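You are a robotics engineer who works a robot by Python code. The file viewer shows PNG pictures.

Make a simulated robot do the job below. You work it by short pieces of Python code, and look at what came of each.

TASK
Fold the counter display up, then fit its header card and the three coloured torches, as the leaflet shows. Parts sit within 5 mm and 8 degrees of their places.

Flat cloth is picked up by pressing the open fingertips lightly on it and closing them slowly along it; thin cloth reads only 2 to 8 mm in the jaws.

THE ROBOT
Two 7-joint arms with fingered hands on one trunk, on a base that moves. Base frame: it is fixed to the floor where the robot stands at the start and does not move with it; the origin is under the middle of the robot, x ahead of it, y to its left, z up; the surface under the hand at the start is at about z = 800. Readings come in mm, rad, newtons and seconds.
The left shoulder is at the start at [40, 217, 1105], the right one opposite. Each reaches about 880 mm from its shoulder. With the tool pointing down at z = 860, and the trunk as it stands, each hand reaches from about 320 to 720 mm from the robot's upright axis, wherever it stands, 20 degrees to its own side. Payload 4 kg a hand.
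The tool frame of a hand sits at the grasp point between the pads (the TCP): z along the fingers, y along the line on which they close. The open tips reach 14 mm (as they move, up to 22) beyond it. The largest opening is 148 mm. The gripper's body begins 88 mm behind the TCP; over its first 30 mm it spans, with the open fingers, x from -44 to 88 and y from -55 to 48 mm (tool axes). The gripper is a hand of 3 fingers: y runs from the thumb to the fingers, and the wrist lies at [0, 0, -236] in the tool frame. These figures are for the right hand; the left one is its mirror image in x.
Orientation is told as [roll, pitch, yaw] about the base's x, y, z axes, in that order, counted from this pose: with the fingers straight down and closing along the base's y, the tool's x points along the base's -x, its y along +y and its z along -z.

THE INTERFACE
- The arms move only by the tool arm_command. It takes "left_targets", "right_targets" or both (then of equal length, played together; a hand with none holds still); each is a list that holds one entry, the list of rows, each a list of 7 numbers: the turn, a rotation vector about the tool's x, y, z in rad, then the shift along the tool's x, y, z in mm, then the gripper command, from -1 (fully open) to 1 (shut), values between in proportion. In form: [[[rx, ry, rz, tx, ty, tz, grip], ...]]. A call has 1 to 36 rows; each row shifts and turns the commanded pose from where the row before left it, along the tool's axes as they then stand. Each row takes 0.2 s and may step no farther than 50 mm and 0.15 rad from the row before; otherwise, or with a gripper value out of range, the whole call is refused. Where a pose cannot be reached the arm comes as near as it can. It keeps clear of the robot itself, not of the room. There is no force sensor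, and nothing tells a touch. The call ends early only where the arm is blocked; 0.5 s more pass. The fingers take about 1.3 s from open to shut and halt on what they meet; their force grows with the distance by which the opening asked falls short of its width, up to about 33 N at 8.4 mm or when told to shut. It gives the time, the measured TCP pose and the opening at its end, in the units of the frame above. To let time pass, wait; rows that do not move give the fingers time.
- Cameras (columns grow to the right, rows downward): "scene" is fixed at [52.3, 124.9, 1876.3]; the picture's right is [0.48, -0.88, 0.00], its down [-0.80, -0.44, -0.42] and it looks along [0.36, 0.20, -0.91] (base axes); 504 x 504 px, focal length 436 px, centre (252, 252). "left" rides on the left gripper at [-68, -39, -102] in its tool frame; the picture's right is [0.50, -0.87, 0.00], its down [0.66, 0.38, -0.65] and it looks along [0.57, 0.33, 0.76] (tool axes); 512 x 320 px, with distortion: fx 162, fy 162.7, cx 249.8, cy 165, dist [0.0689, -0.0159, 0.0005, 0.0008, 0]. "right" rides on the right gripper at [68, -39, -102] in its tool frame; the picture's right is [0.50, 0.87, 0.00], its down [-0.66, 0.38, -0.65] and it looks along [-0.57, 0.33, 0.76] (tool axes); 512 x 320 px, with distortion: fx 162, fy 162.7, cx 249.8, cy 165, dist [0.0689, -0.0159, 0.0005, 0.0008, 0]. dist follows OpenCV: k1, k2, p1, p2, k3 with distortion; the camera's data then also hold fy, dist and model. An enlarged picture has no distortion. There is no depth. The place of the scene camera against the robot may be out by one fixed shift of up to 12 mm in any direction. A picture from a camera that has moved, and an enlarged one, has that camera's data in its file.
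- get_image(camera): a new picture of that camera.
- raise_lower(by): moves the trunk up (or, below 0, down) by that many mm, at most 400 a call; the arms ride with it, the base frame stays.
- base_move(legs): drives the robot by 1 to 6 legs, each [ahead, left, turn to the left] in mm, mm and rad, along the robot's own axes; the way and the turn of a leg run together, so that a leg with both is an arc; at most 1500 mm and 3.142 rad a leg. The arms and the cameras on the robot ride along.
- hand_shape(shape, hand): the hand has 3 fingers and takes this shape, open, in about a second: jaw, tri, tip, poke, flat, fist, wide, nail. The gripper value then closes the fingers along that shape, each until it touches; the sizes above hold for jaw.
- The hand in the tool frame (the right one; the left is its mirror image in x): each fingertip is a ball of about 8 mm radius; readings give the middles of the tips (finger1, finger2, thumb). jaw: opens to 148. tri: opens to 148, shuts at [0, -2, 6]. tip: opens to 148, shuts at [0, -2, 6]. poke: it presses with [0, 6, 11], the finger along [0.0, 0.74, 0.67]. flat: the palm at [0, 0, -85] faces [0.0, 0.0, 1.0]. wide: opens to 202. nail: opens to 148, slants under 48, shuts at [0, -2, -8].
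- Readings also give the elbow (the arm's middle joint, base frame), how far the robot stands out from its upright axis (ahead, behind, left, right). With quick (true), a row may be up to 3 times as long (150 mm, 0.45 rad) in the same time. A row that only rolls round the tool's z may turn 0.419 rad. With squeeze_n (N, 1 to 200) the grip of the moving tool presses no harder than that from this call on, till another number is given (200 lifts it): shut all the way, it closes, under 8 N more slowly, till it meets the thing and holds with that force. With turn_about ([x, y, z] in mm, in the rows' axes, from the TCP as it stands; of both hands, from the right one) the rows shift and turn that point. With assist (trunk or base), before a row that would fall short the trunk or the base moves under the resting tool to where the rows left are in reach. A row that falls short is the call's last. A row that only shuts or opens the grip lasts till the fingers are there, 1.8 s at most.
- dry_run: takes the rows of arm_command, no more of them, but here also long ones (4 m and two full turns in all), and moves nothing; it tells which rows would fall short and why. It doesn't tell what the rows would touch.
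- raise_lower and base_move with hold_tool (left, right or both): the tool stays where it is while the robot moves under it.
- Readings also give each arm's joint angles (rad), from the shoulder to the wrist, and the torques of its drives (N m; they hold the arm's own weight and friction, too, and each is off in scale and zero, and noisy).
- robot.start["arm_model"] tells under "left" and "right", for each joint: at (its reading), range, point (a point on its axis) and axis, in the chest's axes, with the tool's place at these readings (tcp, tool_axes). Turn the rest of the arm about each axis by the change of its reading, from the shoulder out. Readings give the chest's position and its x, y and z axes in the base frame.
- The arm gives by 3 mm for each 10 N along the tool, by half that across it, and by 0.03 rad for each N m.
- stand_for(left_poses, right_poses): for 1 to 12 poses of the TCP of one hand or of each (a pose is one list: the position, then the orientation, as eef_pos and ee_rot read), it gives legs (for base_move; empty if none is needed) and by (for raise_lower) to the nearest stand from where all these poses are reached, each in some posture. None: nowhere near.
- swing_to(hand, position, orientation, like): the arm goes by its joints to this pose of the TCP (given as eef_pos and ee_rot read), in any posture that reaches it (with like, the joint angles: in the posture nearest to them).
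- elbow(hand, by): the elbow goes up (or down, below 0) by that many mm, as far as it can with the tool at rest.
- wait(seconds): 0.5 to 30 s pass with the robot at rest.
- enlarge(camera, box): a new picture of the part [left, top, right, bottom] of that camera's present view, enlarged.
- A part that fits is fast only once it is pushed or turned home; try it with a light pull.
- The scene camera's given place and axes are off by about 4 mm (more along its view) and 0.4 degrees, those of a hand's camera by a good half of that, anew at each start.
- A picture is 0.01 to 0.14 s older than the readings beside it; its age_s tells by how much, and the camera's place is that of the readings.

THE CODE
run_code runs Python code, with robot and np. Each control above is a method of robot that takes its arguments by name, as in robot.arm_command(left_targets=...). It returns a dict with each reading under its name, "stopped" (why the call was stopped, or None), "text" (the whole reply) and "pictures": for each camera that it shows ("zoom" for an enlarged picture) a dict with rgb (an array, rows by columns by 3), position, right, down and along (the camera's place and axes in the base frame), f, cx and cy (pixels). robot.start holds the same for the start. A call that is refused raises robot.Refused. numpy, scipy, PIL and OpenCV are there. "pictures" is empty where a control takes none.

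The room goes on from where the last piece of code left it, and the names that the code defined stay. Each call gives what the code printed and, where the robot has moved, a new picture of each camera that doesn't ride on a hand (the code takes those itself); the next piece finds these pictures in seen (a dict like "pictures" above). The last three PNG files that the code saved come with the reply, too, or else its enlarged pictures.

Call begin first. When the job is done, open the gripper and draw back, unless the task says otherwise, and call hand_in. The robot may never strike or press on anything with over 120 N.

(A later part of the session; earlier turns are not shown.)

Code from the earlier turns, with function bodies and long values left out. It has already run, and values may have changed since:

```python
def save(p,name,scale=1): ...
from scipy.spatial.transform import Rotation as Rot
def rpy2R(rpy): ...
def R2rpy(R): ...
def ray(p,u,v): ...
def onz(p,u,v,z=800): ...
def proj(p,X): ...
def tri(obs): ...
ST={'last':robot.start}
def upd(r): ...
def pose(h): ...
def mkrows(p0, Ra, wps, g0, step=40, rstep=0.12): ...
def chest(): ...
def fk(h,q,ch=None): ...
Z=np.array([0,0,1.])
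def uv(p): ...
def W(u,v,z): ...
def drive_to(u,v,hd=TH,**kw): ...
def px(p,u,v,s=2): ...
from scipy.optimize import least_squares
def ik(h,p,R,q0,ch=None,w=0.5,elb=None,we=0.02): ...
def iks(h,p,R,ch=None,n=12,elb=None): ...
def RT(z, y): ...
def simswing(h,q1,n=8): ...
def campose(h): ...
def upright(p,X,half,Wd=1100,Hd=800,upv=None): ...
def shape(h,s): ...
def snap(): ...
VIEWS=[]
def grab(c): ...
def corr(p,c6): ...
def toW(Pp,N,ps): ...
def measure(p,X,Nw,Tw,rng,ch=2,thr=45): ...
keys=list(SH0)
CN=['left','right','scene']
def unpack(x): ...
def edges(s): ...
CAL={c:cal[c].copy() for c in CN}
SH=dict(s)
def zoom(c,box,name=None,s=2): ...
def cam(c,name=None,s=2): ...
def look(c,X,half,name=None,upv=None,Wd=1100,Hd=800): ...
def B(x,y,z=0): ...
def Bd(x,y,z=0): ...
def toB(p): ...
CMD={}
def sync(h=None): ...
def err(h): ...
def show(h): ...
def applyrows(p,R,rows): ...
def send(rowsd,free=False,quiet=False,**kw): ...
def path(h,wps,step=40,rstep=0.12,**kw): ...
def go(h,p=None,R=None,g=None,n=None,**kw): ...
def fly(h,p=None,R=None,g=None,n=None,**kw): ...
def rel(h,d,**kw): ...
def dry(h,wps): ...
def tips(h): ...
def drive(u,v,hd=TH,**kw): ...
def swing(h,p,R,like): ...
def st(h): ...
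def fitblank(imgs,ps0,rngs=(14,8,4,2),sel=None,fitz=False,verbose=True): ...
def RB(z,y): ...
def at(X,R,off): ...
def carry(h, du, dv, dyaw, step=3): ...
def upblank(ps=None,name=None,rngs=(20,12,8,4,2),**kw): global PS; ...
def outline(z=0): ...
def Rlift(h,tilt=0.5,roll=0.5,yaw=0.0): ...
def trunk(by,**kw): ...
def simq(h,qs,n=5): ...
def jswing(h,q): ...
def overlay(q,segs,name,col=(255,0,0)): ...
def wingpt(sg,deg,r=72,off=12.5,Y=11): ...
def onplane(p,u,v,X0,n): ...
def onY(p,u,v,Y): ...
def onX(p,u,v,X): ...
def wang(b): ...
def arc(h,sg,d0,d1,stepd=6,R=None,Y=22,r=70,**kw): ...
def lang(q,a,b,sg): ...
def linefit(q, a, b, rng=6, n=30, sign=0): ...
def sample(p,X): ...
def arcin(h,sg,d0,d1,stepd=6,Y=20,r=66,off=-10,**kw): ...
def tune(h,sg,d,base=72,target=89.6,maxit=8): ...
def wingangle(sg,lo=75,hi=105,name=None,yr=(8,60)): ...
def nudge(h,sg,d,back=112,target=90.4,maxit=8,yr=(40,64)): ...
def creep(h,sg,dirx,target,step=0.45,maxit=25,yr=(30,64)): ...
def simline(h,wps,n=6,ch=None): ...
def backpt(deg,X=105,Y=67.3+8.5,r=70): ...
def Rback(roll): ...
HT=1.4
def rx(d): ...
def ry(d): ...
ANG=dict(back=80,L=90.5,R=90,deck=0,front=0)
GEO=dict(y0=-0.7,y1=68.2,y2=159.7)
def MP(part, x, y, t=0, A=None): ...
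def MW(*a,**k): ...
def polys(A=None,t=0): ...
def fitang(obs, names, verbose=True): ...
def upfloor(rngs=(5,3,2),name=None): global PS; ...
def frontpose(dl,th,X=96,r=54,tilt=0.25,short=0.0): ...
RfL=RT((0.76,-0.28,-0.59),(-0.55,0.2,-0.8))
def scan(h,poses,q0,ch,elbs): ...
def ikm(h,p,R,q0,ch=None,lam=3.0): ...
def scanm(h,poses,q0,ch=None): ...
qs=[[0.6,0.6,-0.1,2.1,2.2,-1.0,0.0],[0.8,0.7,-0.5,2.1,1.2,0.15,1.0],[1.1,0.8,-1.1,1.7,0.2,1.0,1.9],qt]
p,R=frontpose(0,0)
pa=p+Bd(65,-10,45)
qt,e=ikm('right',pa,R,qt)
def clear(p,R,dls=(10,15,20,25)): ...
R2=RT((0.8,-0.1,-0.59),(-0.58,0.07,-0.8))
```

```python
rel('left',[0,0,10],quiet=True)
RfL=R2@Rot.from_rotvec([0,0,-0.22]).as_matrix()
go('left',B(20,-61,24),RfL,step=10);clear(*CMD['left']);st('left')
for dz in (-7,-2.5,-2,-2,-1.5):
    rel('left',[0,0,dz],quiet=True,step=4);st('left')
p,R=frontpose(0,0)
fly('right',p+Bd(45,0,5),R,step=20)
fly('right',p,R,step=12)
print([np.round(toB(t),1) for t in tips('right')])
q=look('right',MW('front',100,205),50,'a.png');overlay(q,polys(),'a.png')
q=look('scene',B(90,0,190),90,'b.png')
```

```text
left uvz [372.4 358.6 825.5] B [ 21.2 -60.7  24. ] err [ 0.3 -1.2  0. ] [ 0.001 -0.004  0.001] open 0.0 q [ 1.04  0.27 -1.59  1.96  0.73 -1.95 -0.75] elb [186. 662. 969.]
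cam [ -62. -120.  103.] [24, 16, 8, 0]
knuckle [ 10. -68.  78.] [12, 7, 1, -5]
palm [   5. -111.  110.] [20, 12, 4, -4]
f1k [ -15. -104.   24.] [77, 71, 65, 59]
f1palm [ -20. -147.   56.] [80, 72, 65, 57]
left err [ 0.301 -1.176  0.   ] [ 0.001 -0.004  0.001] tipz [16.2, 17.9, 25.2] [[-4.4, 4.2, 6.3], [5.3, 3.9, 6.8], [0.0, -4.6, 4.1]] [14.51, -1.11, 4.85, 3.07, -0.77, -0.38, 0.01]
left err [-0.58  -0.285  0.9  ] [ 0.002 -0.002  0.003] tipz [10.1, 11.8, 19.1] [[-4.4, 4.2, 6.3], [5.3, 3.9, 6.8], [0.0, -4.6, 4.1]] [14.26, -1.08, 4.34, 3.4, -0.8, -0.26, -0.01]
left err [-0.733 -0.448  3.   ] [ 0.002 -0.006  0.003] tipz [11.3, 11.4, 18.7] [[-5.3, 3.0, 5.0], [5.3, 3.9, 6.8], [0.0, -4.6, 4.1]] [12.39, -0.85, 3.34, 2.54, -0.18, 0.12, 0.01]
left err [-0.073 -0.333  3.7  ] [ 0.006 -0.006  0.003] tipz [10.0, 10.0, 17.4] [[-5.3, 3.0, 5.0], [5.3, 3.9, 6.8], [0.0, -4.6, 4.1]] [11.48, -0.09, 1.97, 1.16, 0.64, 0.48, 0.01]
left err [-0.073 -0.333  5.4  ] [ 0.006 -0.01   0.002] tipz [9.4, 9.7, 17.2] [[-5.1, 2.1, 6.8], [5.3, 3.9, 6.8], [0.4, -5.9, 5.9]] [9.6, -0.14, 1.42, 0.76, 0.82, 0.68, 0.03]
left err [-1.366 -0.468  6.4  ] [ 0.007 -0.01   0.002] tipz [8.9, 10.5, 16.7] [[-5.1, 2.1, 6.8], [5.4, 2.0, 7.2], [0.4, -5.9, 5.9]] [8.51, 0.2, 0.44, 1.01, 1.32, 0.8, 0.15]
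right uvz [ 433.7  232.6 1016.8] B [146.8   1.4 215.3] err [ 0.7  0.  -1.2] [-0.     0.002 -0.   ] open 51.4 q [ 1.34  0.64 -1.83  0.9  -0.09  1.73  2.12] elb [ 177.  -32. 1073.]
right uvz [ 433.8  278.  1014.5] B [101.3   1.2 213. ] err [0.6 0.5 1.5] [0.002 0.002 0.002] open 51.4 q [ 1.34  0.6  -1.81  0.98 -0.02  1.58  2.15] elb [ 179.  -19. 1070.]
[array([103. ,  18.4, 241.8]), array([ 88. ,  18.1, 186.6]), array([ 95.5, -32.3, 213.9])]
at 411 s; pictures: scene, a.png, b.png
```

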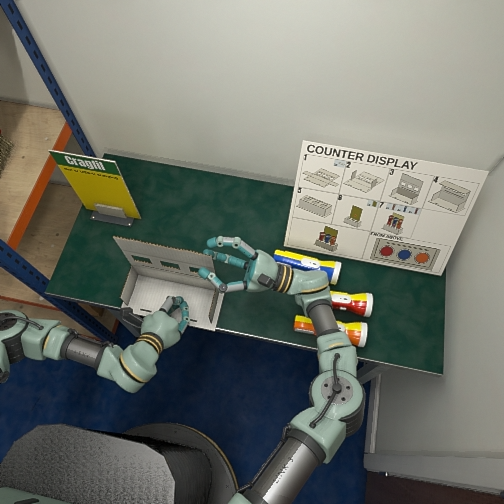

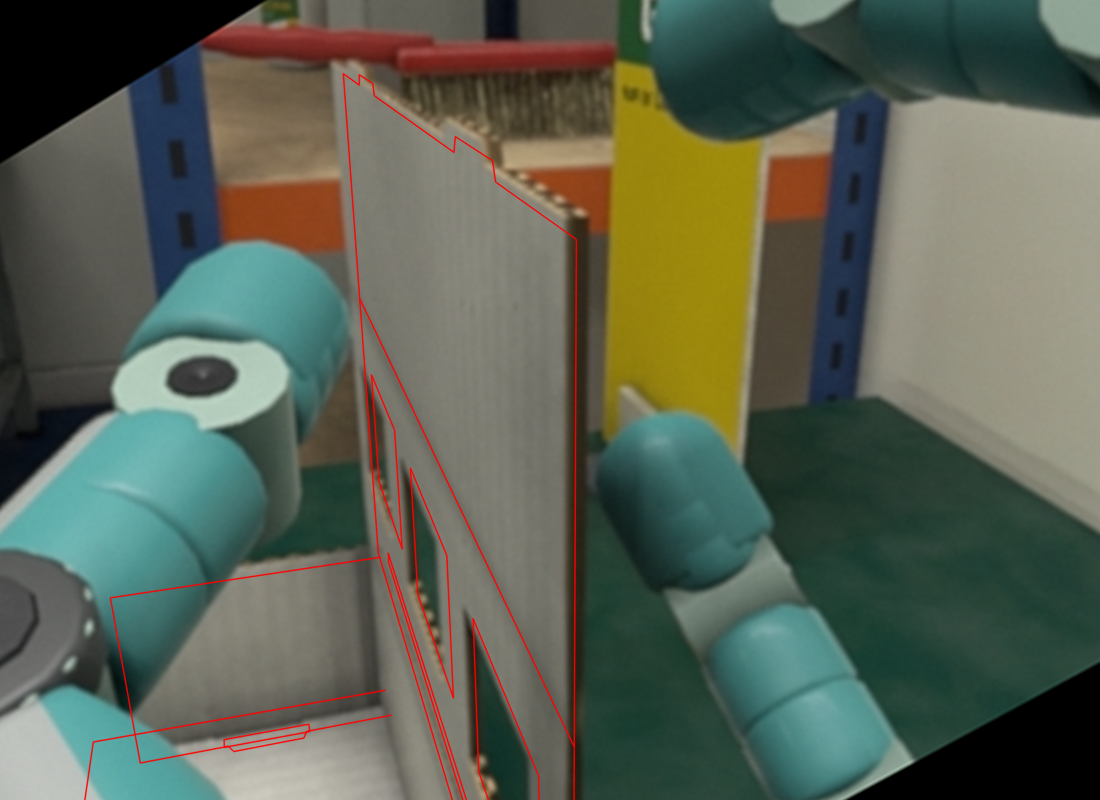

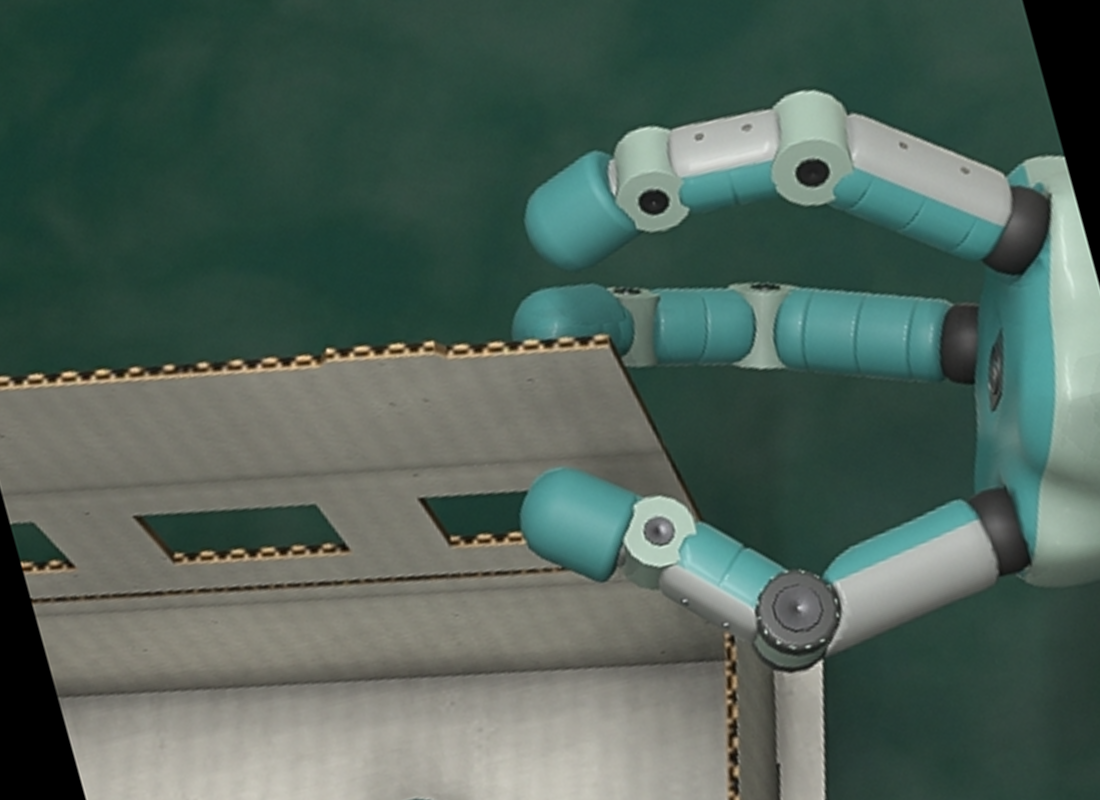

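```python
def recal(ztop):
    xx=np.concatenate([[327.057,565.685,ztop,0.198],[SH[k] for k in keys],*[CAL[c] for c in CN]]);x0_=xx.copy();ns=len(keys)
    for rng in (4,2):
        ps,s,cal=unpack(xx);X,Nw=toW(*edges(s),ps);M=[]
        for p in VIEWS:
            q=corr(p,cal[p['cam']]);M.append(measure(q,X,Nw,np.cross(Z,Nw),rng))
        def f(x):
            ps,s,cal=unpack(x);X,_=toW(*edges(s),ps);e=[]
            for p,m in zip(VIEWS,M):
                if len(m): e.append(((proj(corr(p,cal[p['cam']]),X[m[:,0].astype(int)])-m[:,1:3])*m[:,3:5]).sum(1))
            for c in CN: e.append(cal[c]/np.array([2.5,2.5,2.5,.005,.005,.005])/(3 if c=='scene' else 1)*2)
            e.append((x[4:4+ns]-x0_[4:4+ns])*5); e.append(np.full(400,(x[2]-ztop)*5))
            return np.concatenate(e)
        so=least_squares(f,xx,loss='soft_l1',f_scale=0.7,x_scale='jac',max_nfev=10);xx=so.x
    ps,s,cal=unpack(xx);print(ps,np.median(np.abs(so.fun[:-450])),cal);return ps,cal
ps_n,cal_n=recal(803.0)
```

```text
[327.006 565.804 802.998   0.197] 0.498250738241452 {'left': array([ 3.63 ,  3.228,  2.921,  0.005, -0.005,  0.01 ]), 'right': array([ 0.219,  2.171, -2.575,  0.005,  0.001,  0.005]), 'scene': array([-5.993,  2.611, -4.901, -0.004,  0.004,  0.009])}
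at 411 s; pictures: none, as the robot has not moved
```

```python
def fp(dl,th,**k):
    p,R=frontpose(dl,th,**k); return p+Z*1.5,R
go('right',*fp(0,0),quiet=True)
go('right',g=0.7,quiet=True);go('right',g=1,n=4);go('right',n=3,quiet=True);st('right')
seq=[(1,3),(2.5,7),(4,12),(6,18),(8,24),(10,31),(12,38),(13,45)]
path('right',[fp(*a) for a in seq],step=8,rstep=0.08);st('right');st('left')
q=look('scene',B(20,-20,150),150,'b.png');overlay(q,polys(dict(deck=13,front=45)),'b.png')
qb=look('left',B(110,-60,25),40,'a.png')
cam('right','r.png')
```

```text
right uvz [ 433.2  277.9 1015.8] B [101.5   0.7 214.3] err [-0.   0.3  1.3] [-0.     0.001  0.002] open 12.6 q [ 1.34  0.6  -1.81  0.98 -0.02  1.58  2.15] elb [ 179.  -19. 1070.]
right err [-0.003  0.343  1.274] [-0.     0.001  0.   ] tipz [219.5, 209.5, 215.3] [[4.9, 3.8, 1.7], [-5.4, 3.8, 1.7], [0.5, -8.8, 2.2]] [17.53, 3.46, 6.16, -0.85, 0.78, 0.55, -0.02]
right uvz [364.6 278.6 994.4] B [101.2 -68.  192.9] err [-2.5  0.6  5.1] [ 0.016  0.003 -0.001] open 12.6 q [ 1.25  0.67 -1.6   1.12 -0.39  1.63  1.26] elb [ 160.  -42. 1051.]
right err [-2.523  0.597  5.129] [ 0.016  0.003 -0.001] tipz [199.7, 193.6, 186.0] [[4.1, 5.2, 2.1], [-5.4, 3.8, 1.7], [0.5, -8.8, 2.2]] [12.8, 4.12, 3.68, -1.44, -1.26, -1.36, -0.12]
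left err [-1.49  -0.535  6.2  ] [ 0.008 -0.011  0.002] tipz [8.7, 10.8, 16.5] [[-5.1, 2.1, 6.8], [4.3, 2.3, 5.7], [0.4, -5.9, 5.9]] [8.53, 0.02, 0.69, 1.69, 1.58, 0.73, 0.12]
at 418 s; pictures: scene, b.png, a.png, r.png
```

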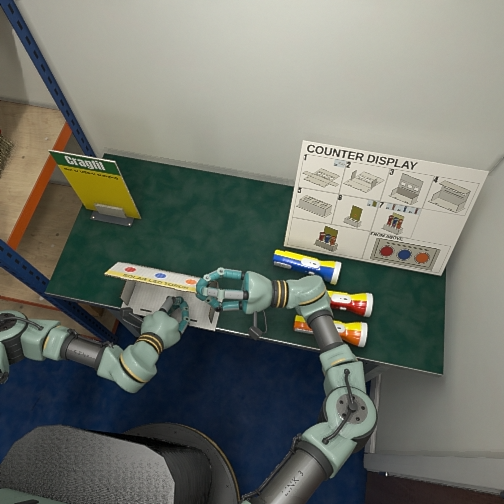

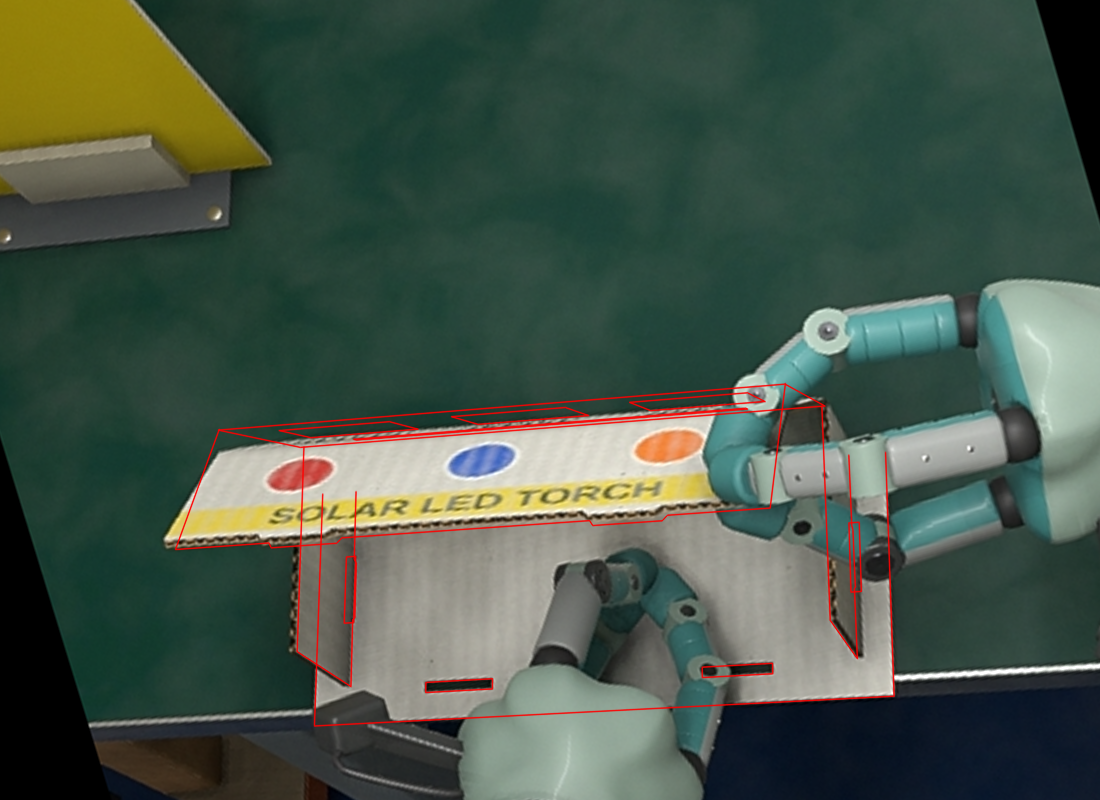

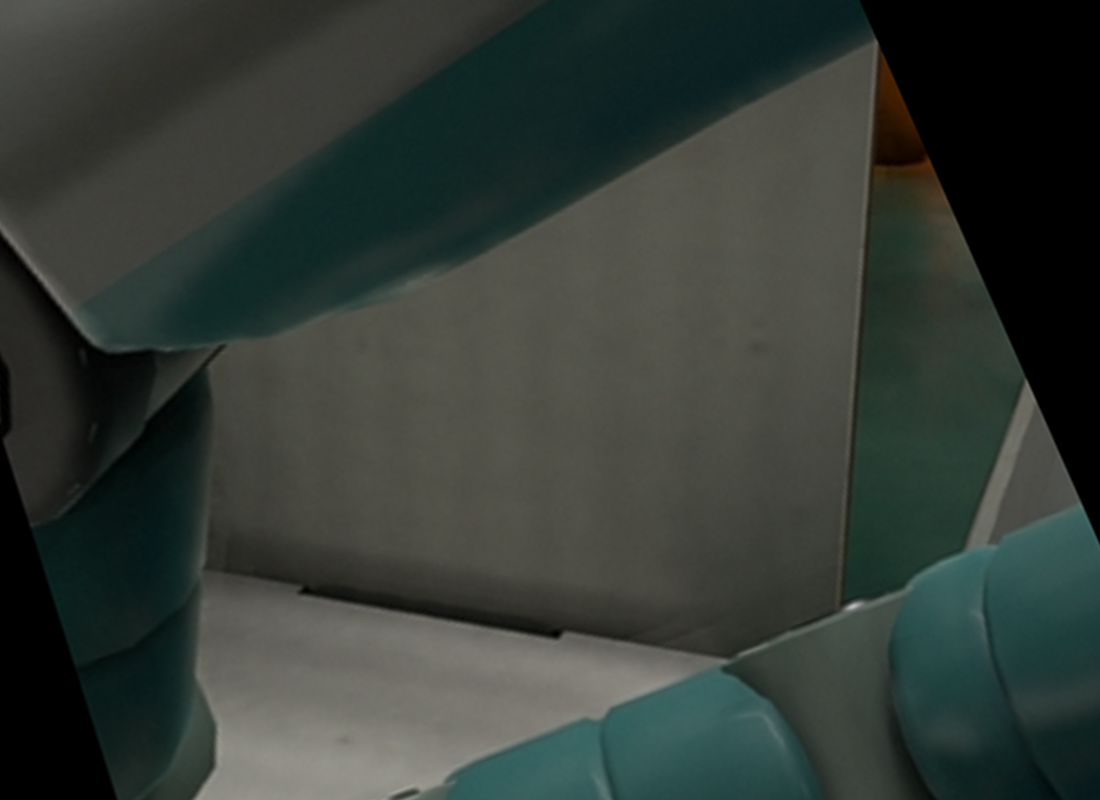

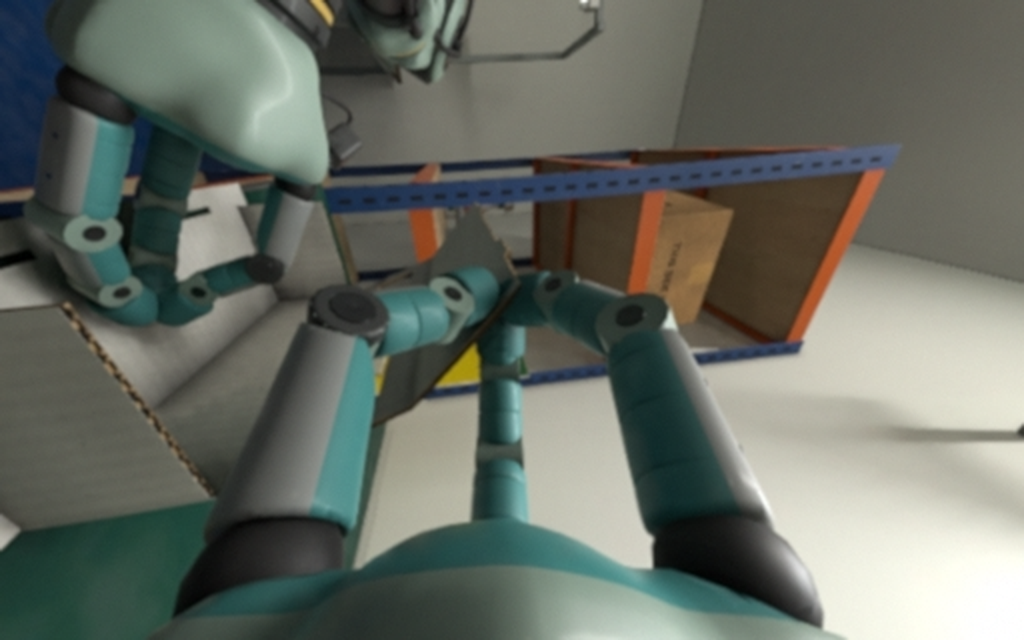

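```python
ANG.update(deck=13,front=45)
fitang([(q,'front',-110.4,160,-2.8,217,452),(q,'front',-110.4,227.7,-2.8,165,540)],['deck','front'])
path('right',[fp(13,t) for t in np.arange(50,96,5)],step=8,rstep=0.1);st('right');st('left')
q=look('scene',B(20,-20,150),150,'b.png');overlay(q,polys(dict(deck=13,front=95),t=-2.8),'b.png')
cam('right','r.png');cam('left','l.png')
```

```text
{'back': 90.3, 'L': 90.2, 'R': 89.4, 'deck': 19.87, 'front': 25.66} [ 1.4 -0.4 -1.4  0.4]
right uvz [358.7 278.6 947.4] B [101.3 -73.9 145.9] err [-1.1  0.5  2. ] [0.01  0.001 0.002] open 12.5 q [ 1.2   0.67 -1.51  1.12 -0.67  1.59  0.52] elb [ 161.  -42. 1044.]
right err [-1.097  0.529  1.973] [0.01  0.001 0.002] tipz [149.1, 151.0, 137.2] [[5.1, 5.1, 1.3], [-5.4, 3.8, 1.7], [0.5, -8.8, 2.2]] [15.04, 4.55, 5.88, -0.2, -0.11, -0.31, -0.03]
left err [-1.394 -0.563  6.2  ] [ 0.008 -0.011  0.002] tipz [8.7, 10.8, 16.5] [[-5.1, 2.1, 6.8], [4.3, 2.3, 5.7], [0.4, -5.9, 5.9]] [8.24, 0.61, 0.89, 1.15, 1.55, 0.75, 0.13]
at 421 s; pictures: scene, b.png, r.png, l.png
```

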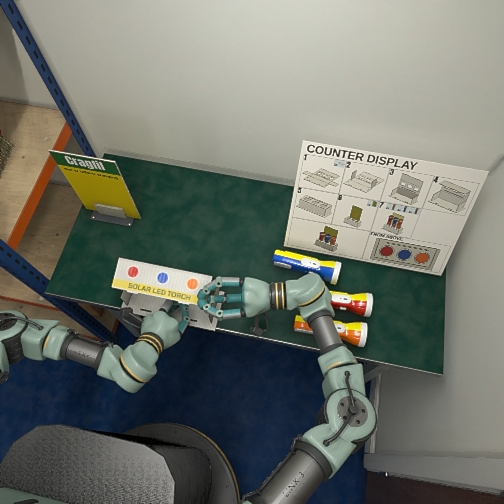

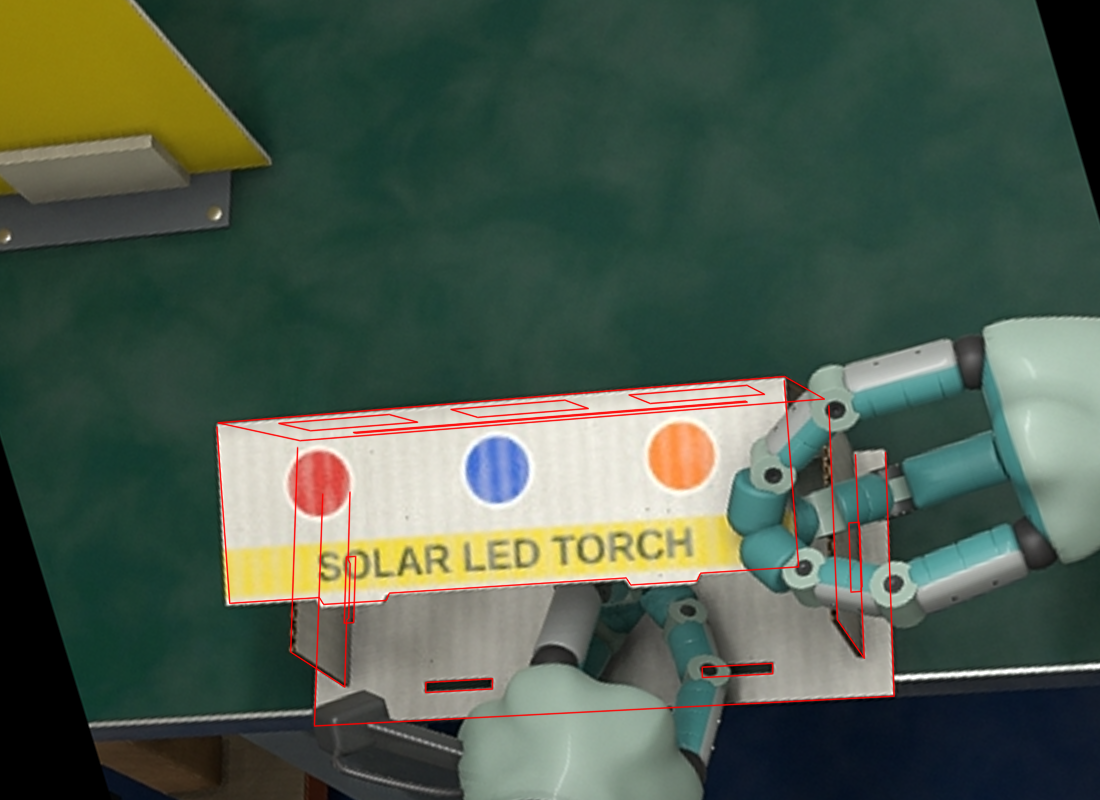

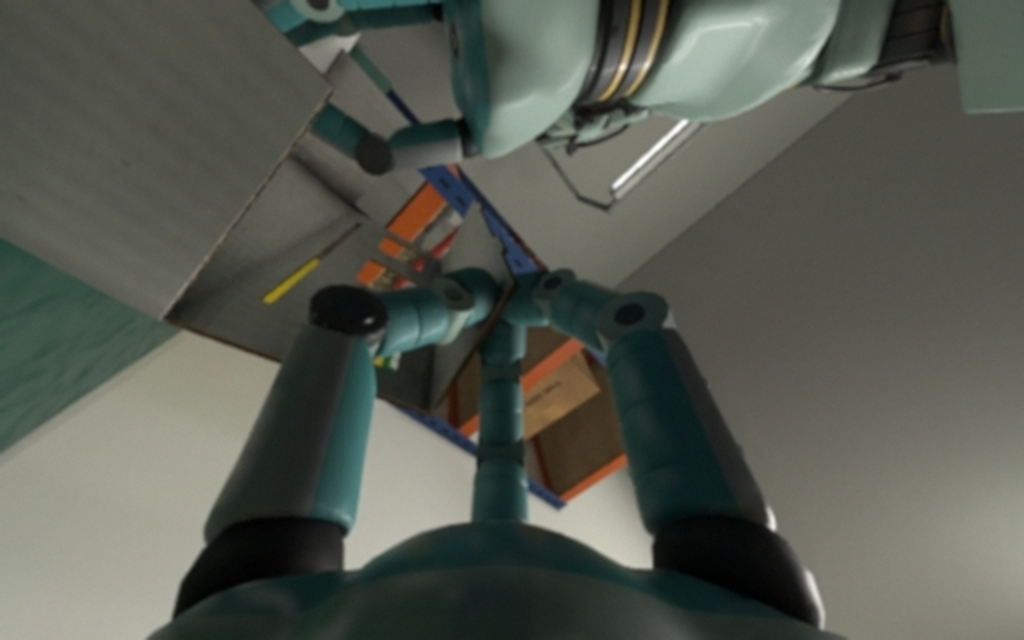

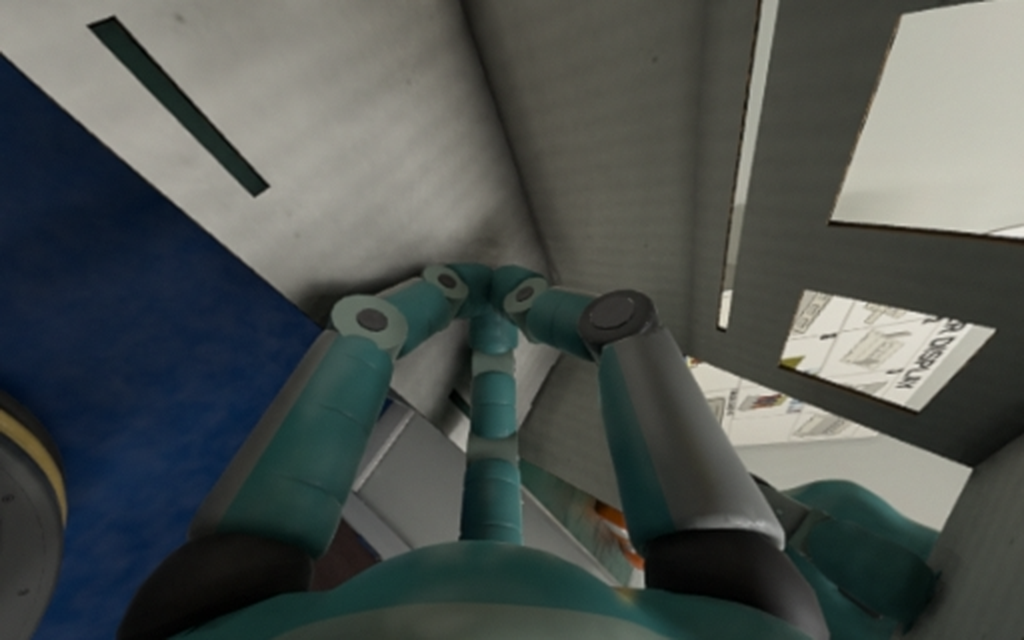

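```python
path('right',[fp(14,t) for t in np.arange(100,137,4)],step=8,rstep=0.1);st('right');st('left')
q=look('scene',B(20,-20,110),150,'b.png');overlay(q,polys(dict(deck=14,front=136),t=-2.8),'b.png')
ql=cam('left','l.png')
upd(robot.wait(seconds=1))
path('right',[fp(14-(136-t)*0.22,t) for t in np.arange(132,91,-5)],step=8,rstep=0.1);st('right')
q2=look('scene',B(20,-20,150),150,'c.png');overlay(q2,polys(dict(deck=4.3,front=92),t=-2.8),'c.png')
```

```text
right uvz [378.5 277.4 916.9] B [102.4 -54.1 115.4] err [-2.2 -0.5  2.1] [ 0.003 -0.003  0.002] open 12.5 q [ 1.14  0.69 -1.38  1.17 -0.82  1.4  -0.01] elb [ 149.  -48. 1031.]
right err [-2.218 -0.545  2.118] [ 0.003 -0.003  0.002] tipz [113.8, 121.5, 110.2] [[4.2, 4.8, 2.1], [-5.4, 3.8, 1.7], [0.5, -8.8, 2.2]] [15.23, 5.83, 6.29, -0.31, -0.08, -0.67, -0.04]
left err [-1.298 -0.592  6.2  ] [ 0.008 -0.011  0.002] tipz [8.7, 10.8, 16.5] [[-5.1, 2.1, 6.8], [4.3, 2.3, 5.7], [0.4, -5.9, 5.9]] [8.52, 0.4, 0.48, 0.98, 1.49, 0.91, 0.1]
right uvz [371.6 278.6 957.8] B [101.2 -61.  156.3] err [-0.1  0.6 -0.3] [ 0.001 -0.003 -0.   ] open 12.5 q [ 1.25  0.63 -1.56  1.03 -0.62  1.67  0.66] elb [ 172.  -30. 1048.]
right err [-0.116  0.627 -0.334] [ 0.001 -0.003 -0.   ] tipz [158.8, 160.6, 147.4] [[5.1, 3.2, 2.5], [-5.4, 3.8, 1.7], [0.5, -8.8, 2.2]] [17.39, 3.64, 6.25, -0.4, 0.74, 0.57, 0.07]
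at 428 s; pictures: scene, b.png, l.png, c.png
```

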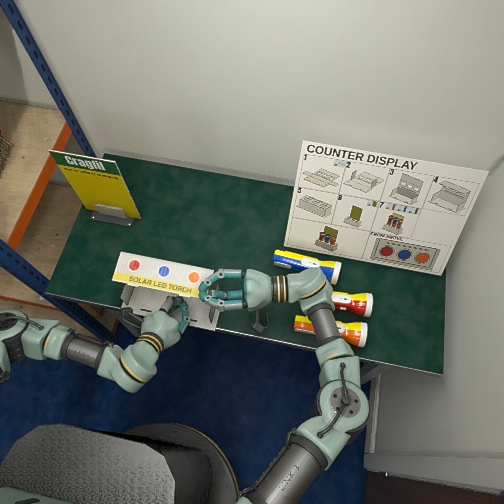

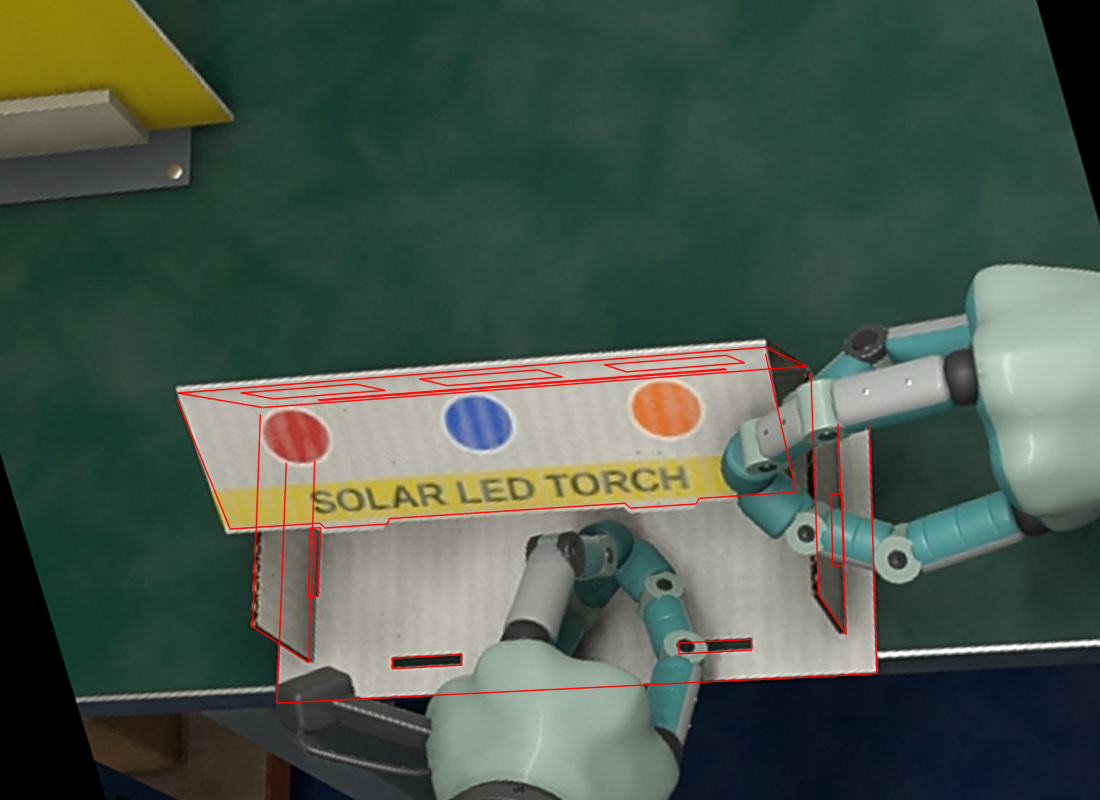

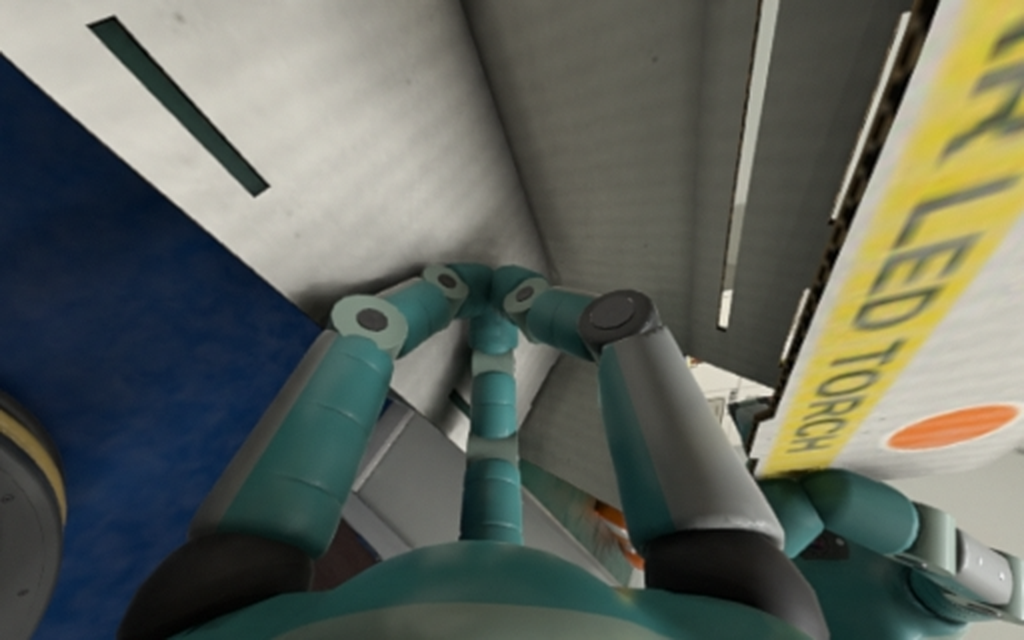

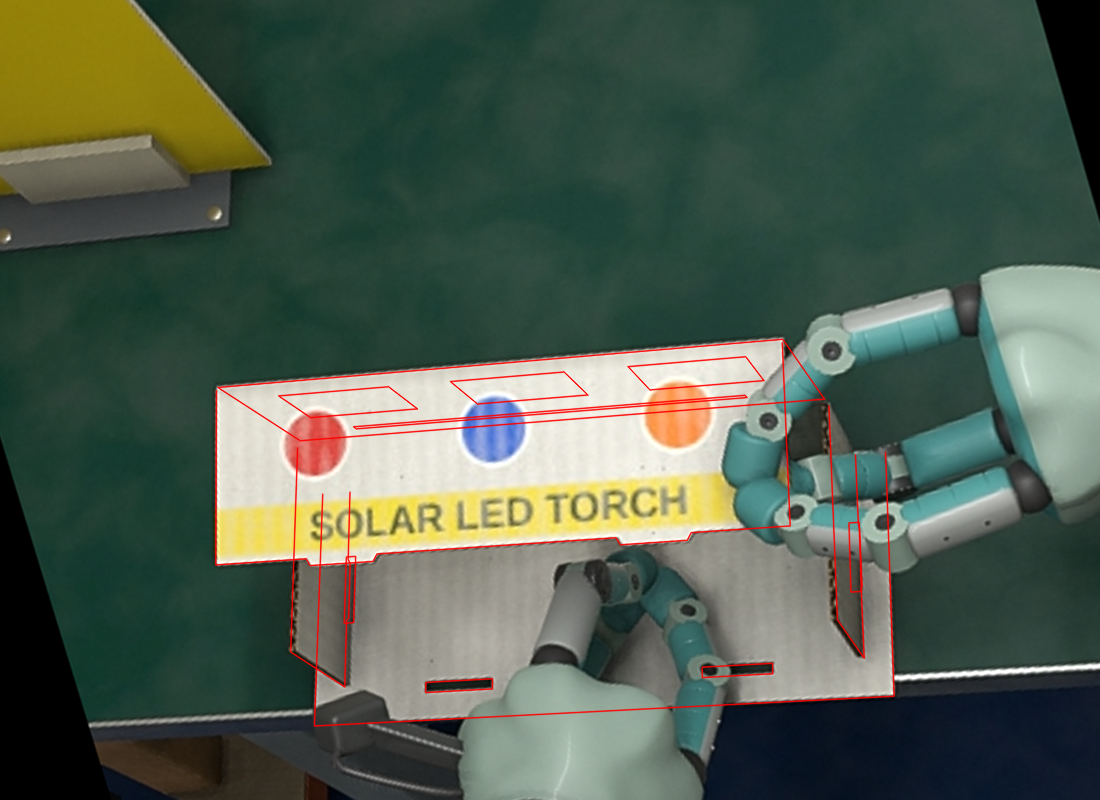

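```python
go('right',g=0.8,n=4,quiet=True);go('right',g=-0.2,n=5,quiet=True)
rel('right',Bd(45,0,0),step=15)
upd(robot.wait(seconds=1))
q2=look('scene',B(20,-20,150),150,'c.png');overlay(q2,polys(dict(deck=4.3,front=92),t=-2.8),'c.png')
qs_=look('right',B(110,-25,125),75,'a.png')
cam('right','r.png')
```

```text
right uvz [371.7 231.7 957.6] B [148.1 -60.5 156.1] err [ 0.3 -1.3 -0.5] [-0.002 -0.002 -0.001] open 89.4 q [ 1.25  0.67 -1.57  0.95 -0.69  1.84  0.57] elb [ 164.  -41. 1052.]
at 434 s; pictures: scene, c.png, a.png, r.png
```

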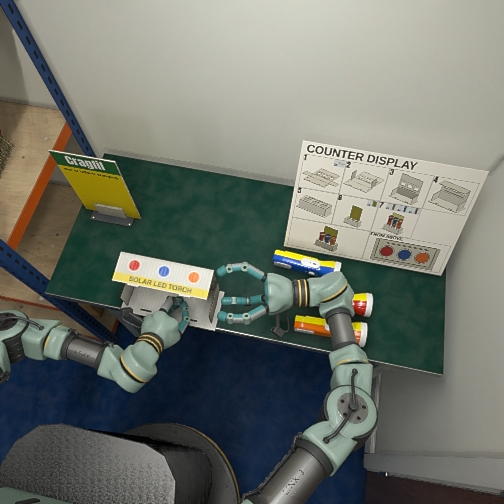

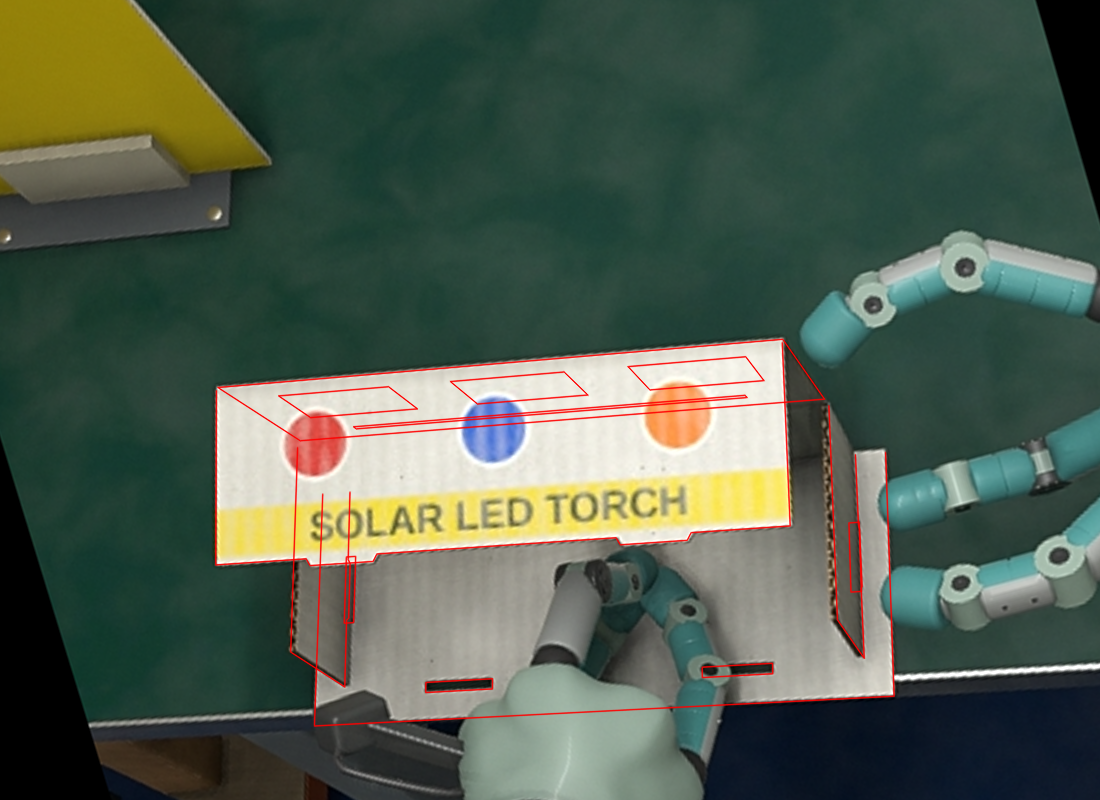

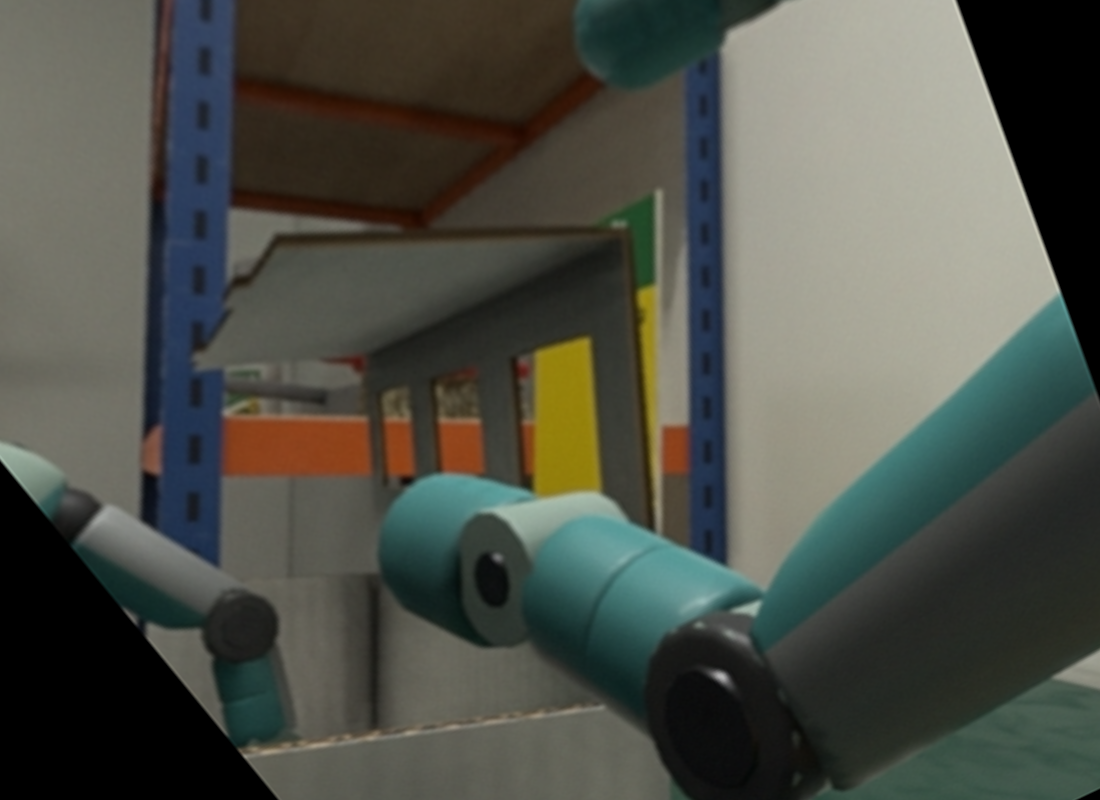

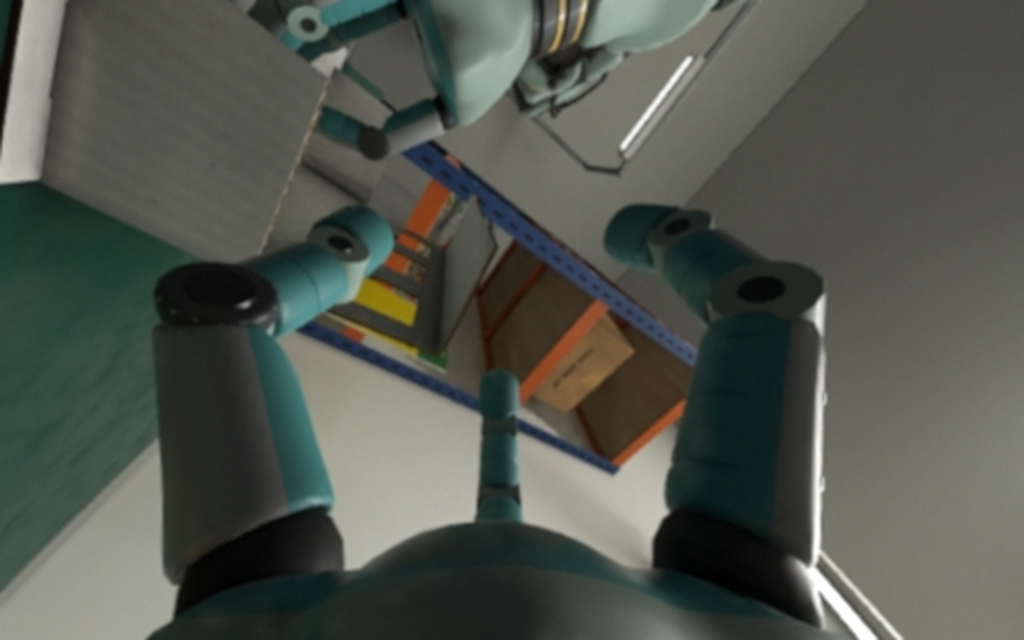

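```python
def profang(q,fa,fb,da,db,X=110.4,refine=True):
    if refine: fa,fb=linefit(q,fa,fb,rng=4);da,db=linefit(q,da,db,rng=4)
    F=[onX(q,*a,X) for a in (fa,fb)];D=[onX(q,*a,X) for a in (da,db)]
    f=F[0]-F[1];d=D[0]-D[1]  # fa tip, fb crease ; da crease, db hinge
    af=np.degrees(np.arctan2(-f[1],f[2]));ad=np.degrees(np.arctan2(-d[1],d[2]))
    print(np.round(F,1),np.round(D,1),'deck',round(ad-0.3,2),'front',round(af-ad,2))
q=look('right',B(110,-30,140),45,'a.png')
profang(qs_,(285,233),(590,227),(633,245),(657,520),refine=False)
```

```text
[[110.4 -73.6 151.5]
 [110.4 -16.6 158.6]] [[110.4  -7.1 156. ]
 [110.4  -2.1 101.9]] deck 5.0 front 91.78
at 434 s; pictures: a.png
```

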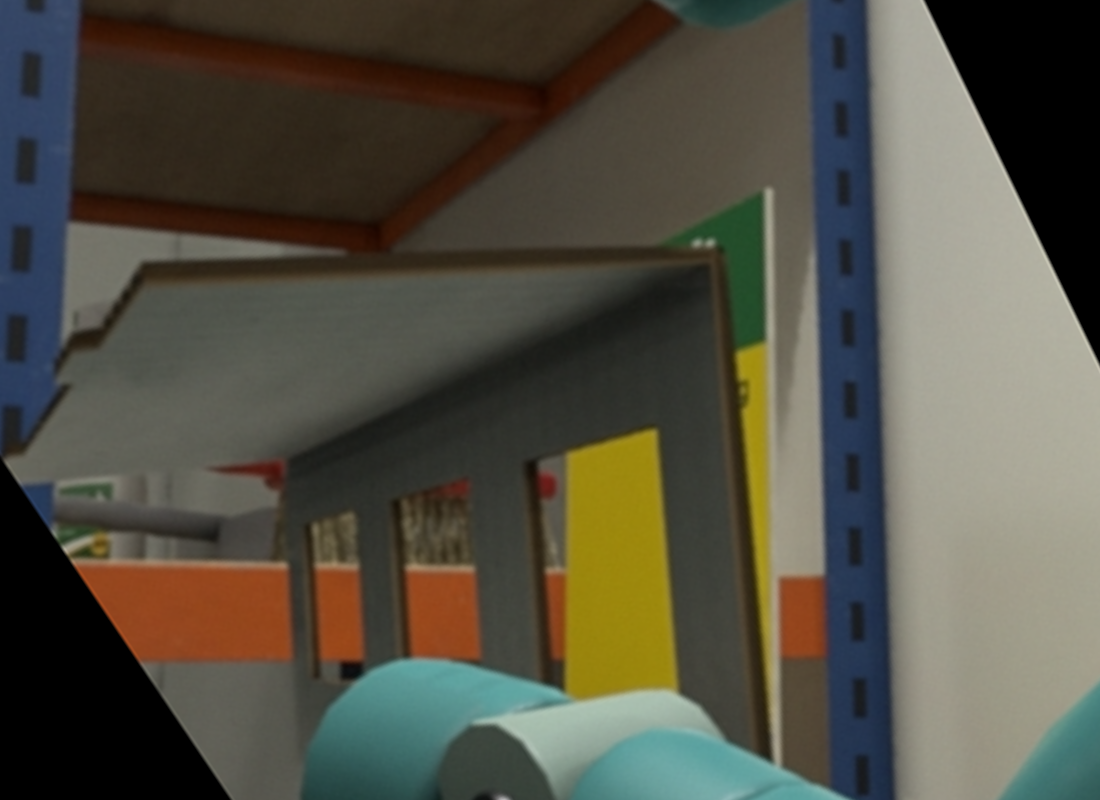

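```python
go('right',*fp(4.6,92),g=0.3,step=15,quiet=True)
go('right',g=0.7,quiet=True);go('right',g=1,n=4,quiet=True);go('right',n=3,quiet=True)
path('right',[fp(4.6,90),fp(4.6,88.5)],step=2);st('right')
go('right',g=0.8,n=4,quiet=True);go('right',g=-0.2,n=5,quiet=True)
rel('right',Bd(45,0,0),step=15)
upd(robot.wait(seconds=0.5))
q=look('right',B(110,-30,140),45,'a.png')
```

```text
right uvz [370.9 278.5 960.9] B [101.3 -61.7 159.4] err [-0.2  0.5 -0.1] [ 0.001 -0.003  0.003] open 11.9 q [ 1.24  0.63 -1.55  1.03 -0.62  1.68  0.71] elb [ 169.  -29. 1050.]
right err [-0.216  0.51  -0.146] [ 0.001 -0.003  0.003] tipz [163.5, 163.9, 150.2] [[4.1, 4.4, 1.9], [-4.7, 4.3, 2.2], [0.1, -9.2, 3.7]] [17.82, 4.0, 6.52, -0.09, 0.99, 0.83, -0.01]
right uvz [369.8 232.7 961.5] B [147.1 -62.4 160. ] err [-1.  -0.3  0.5] [-0.001  0.    -0.   ] open 88.3 q [ 1.25  0.67 -1.56  0.96 -0.68  1.84  0.63] elb [ 159.  -43. 1054.]
at 446 s; pictures: scene, a.png
```

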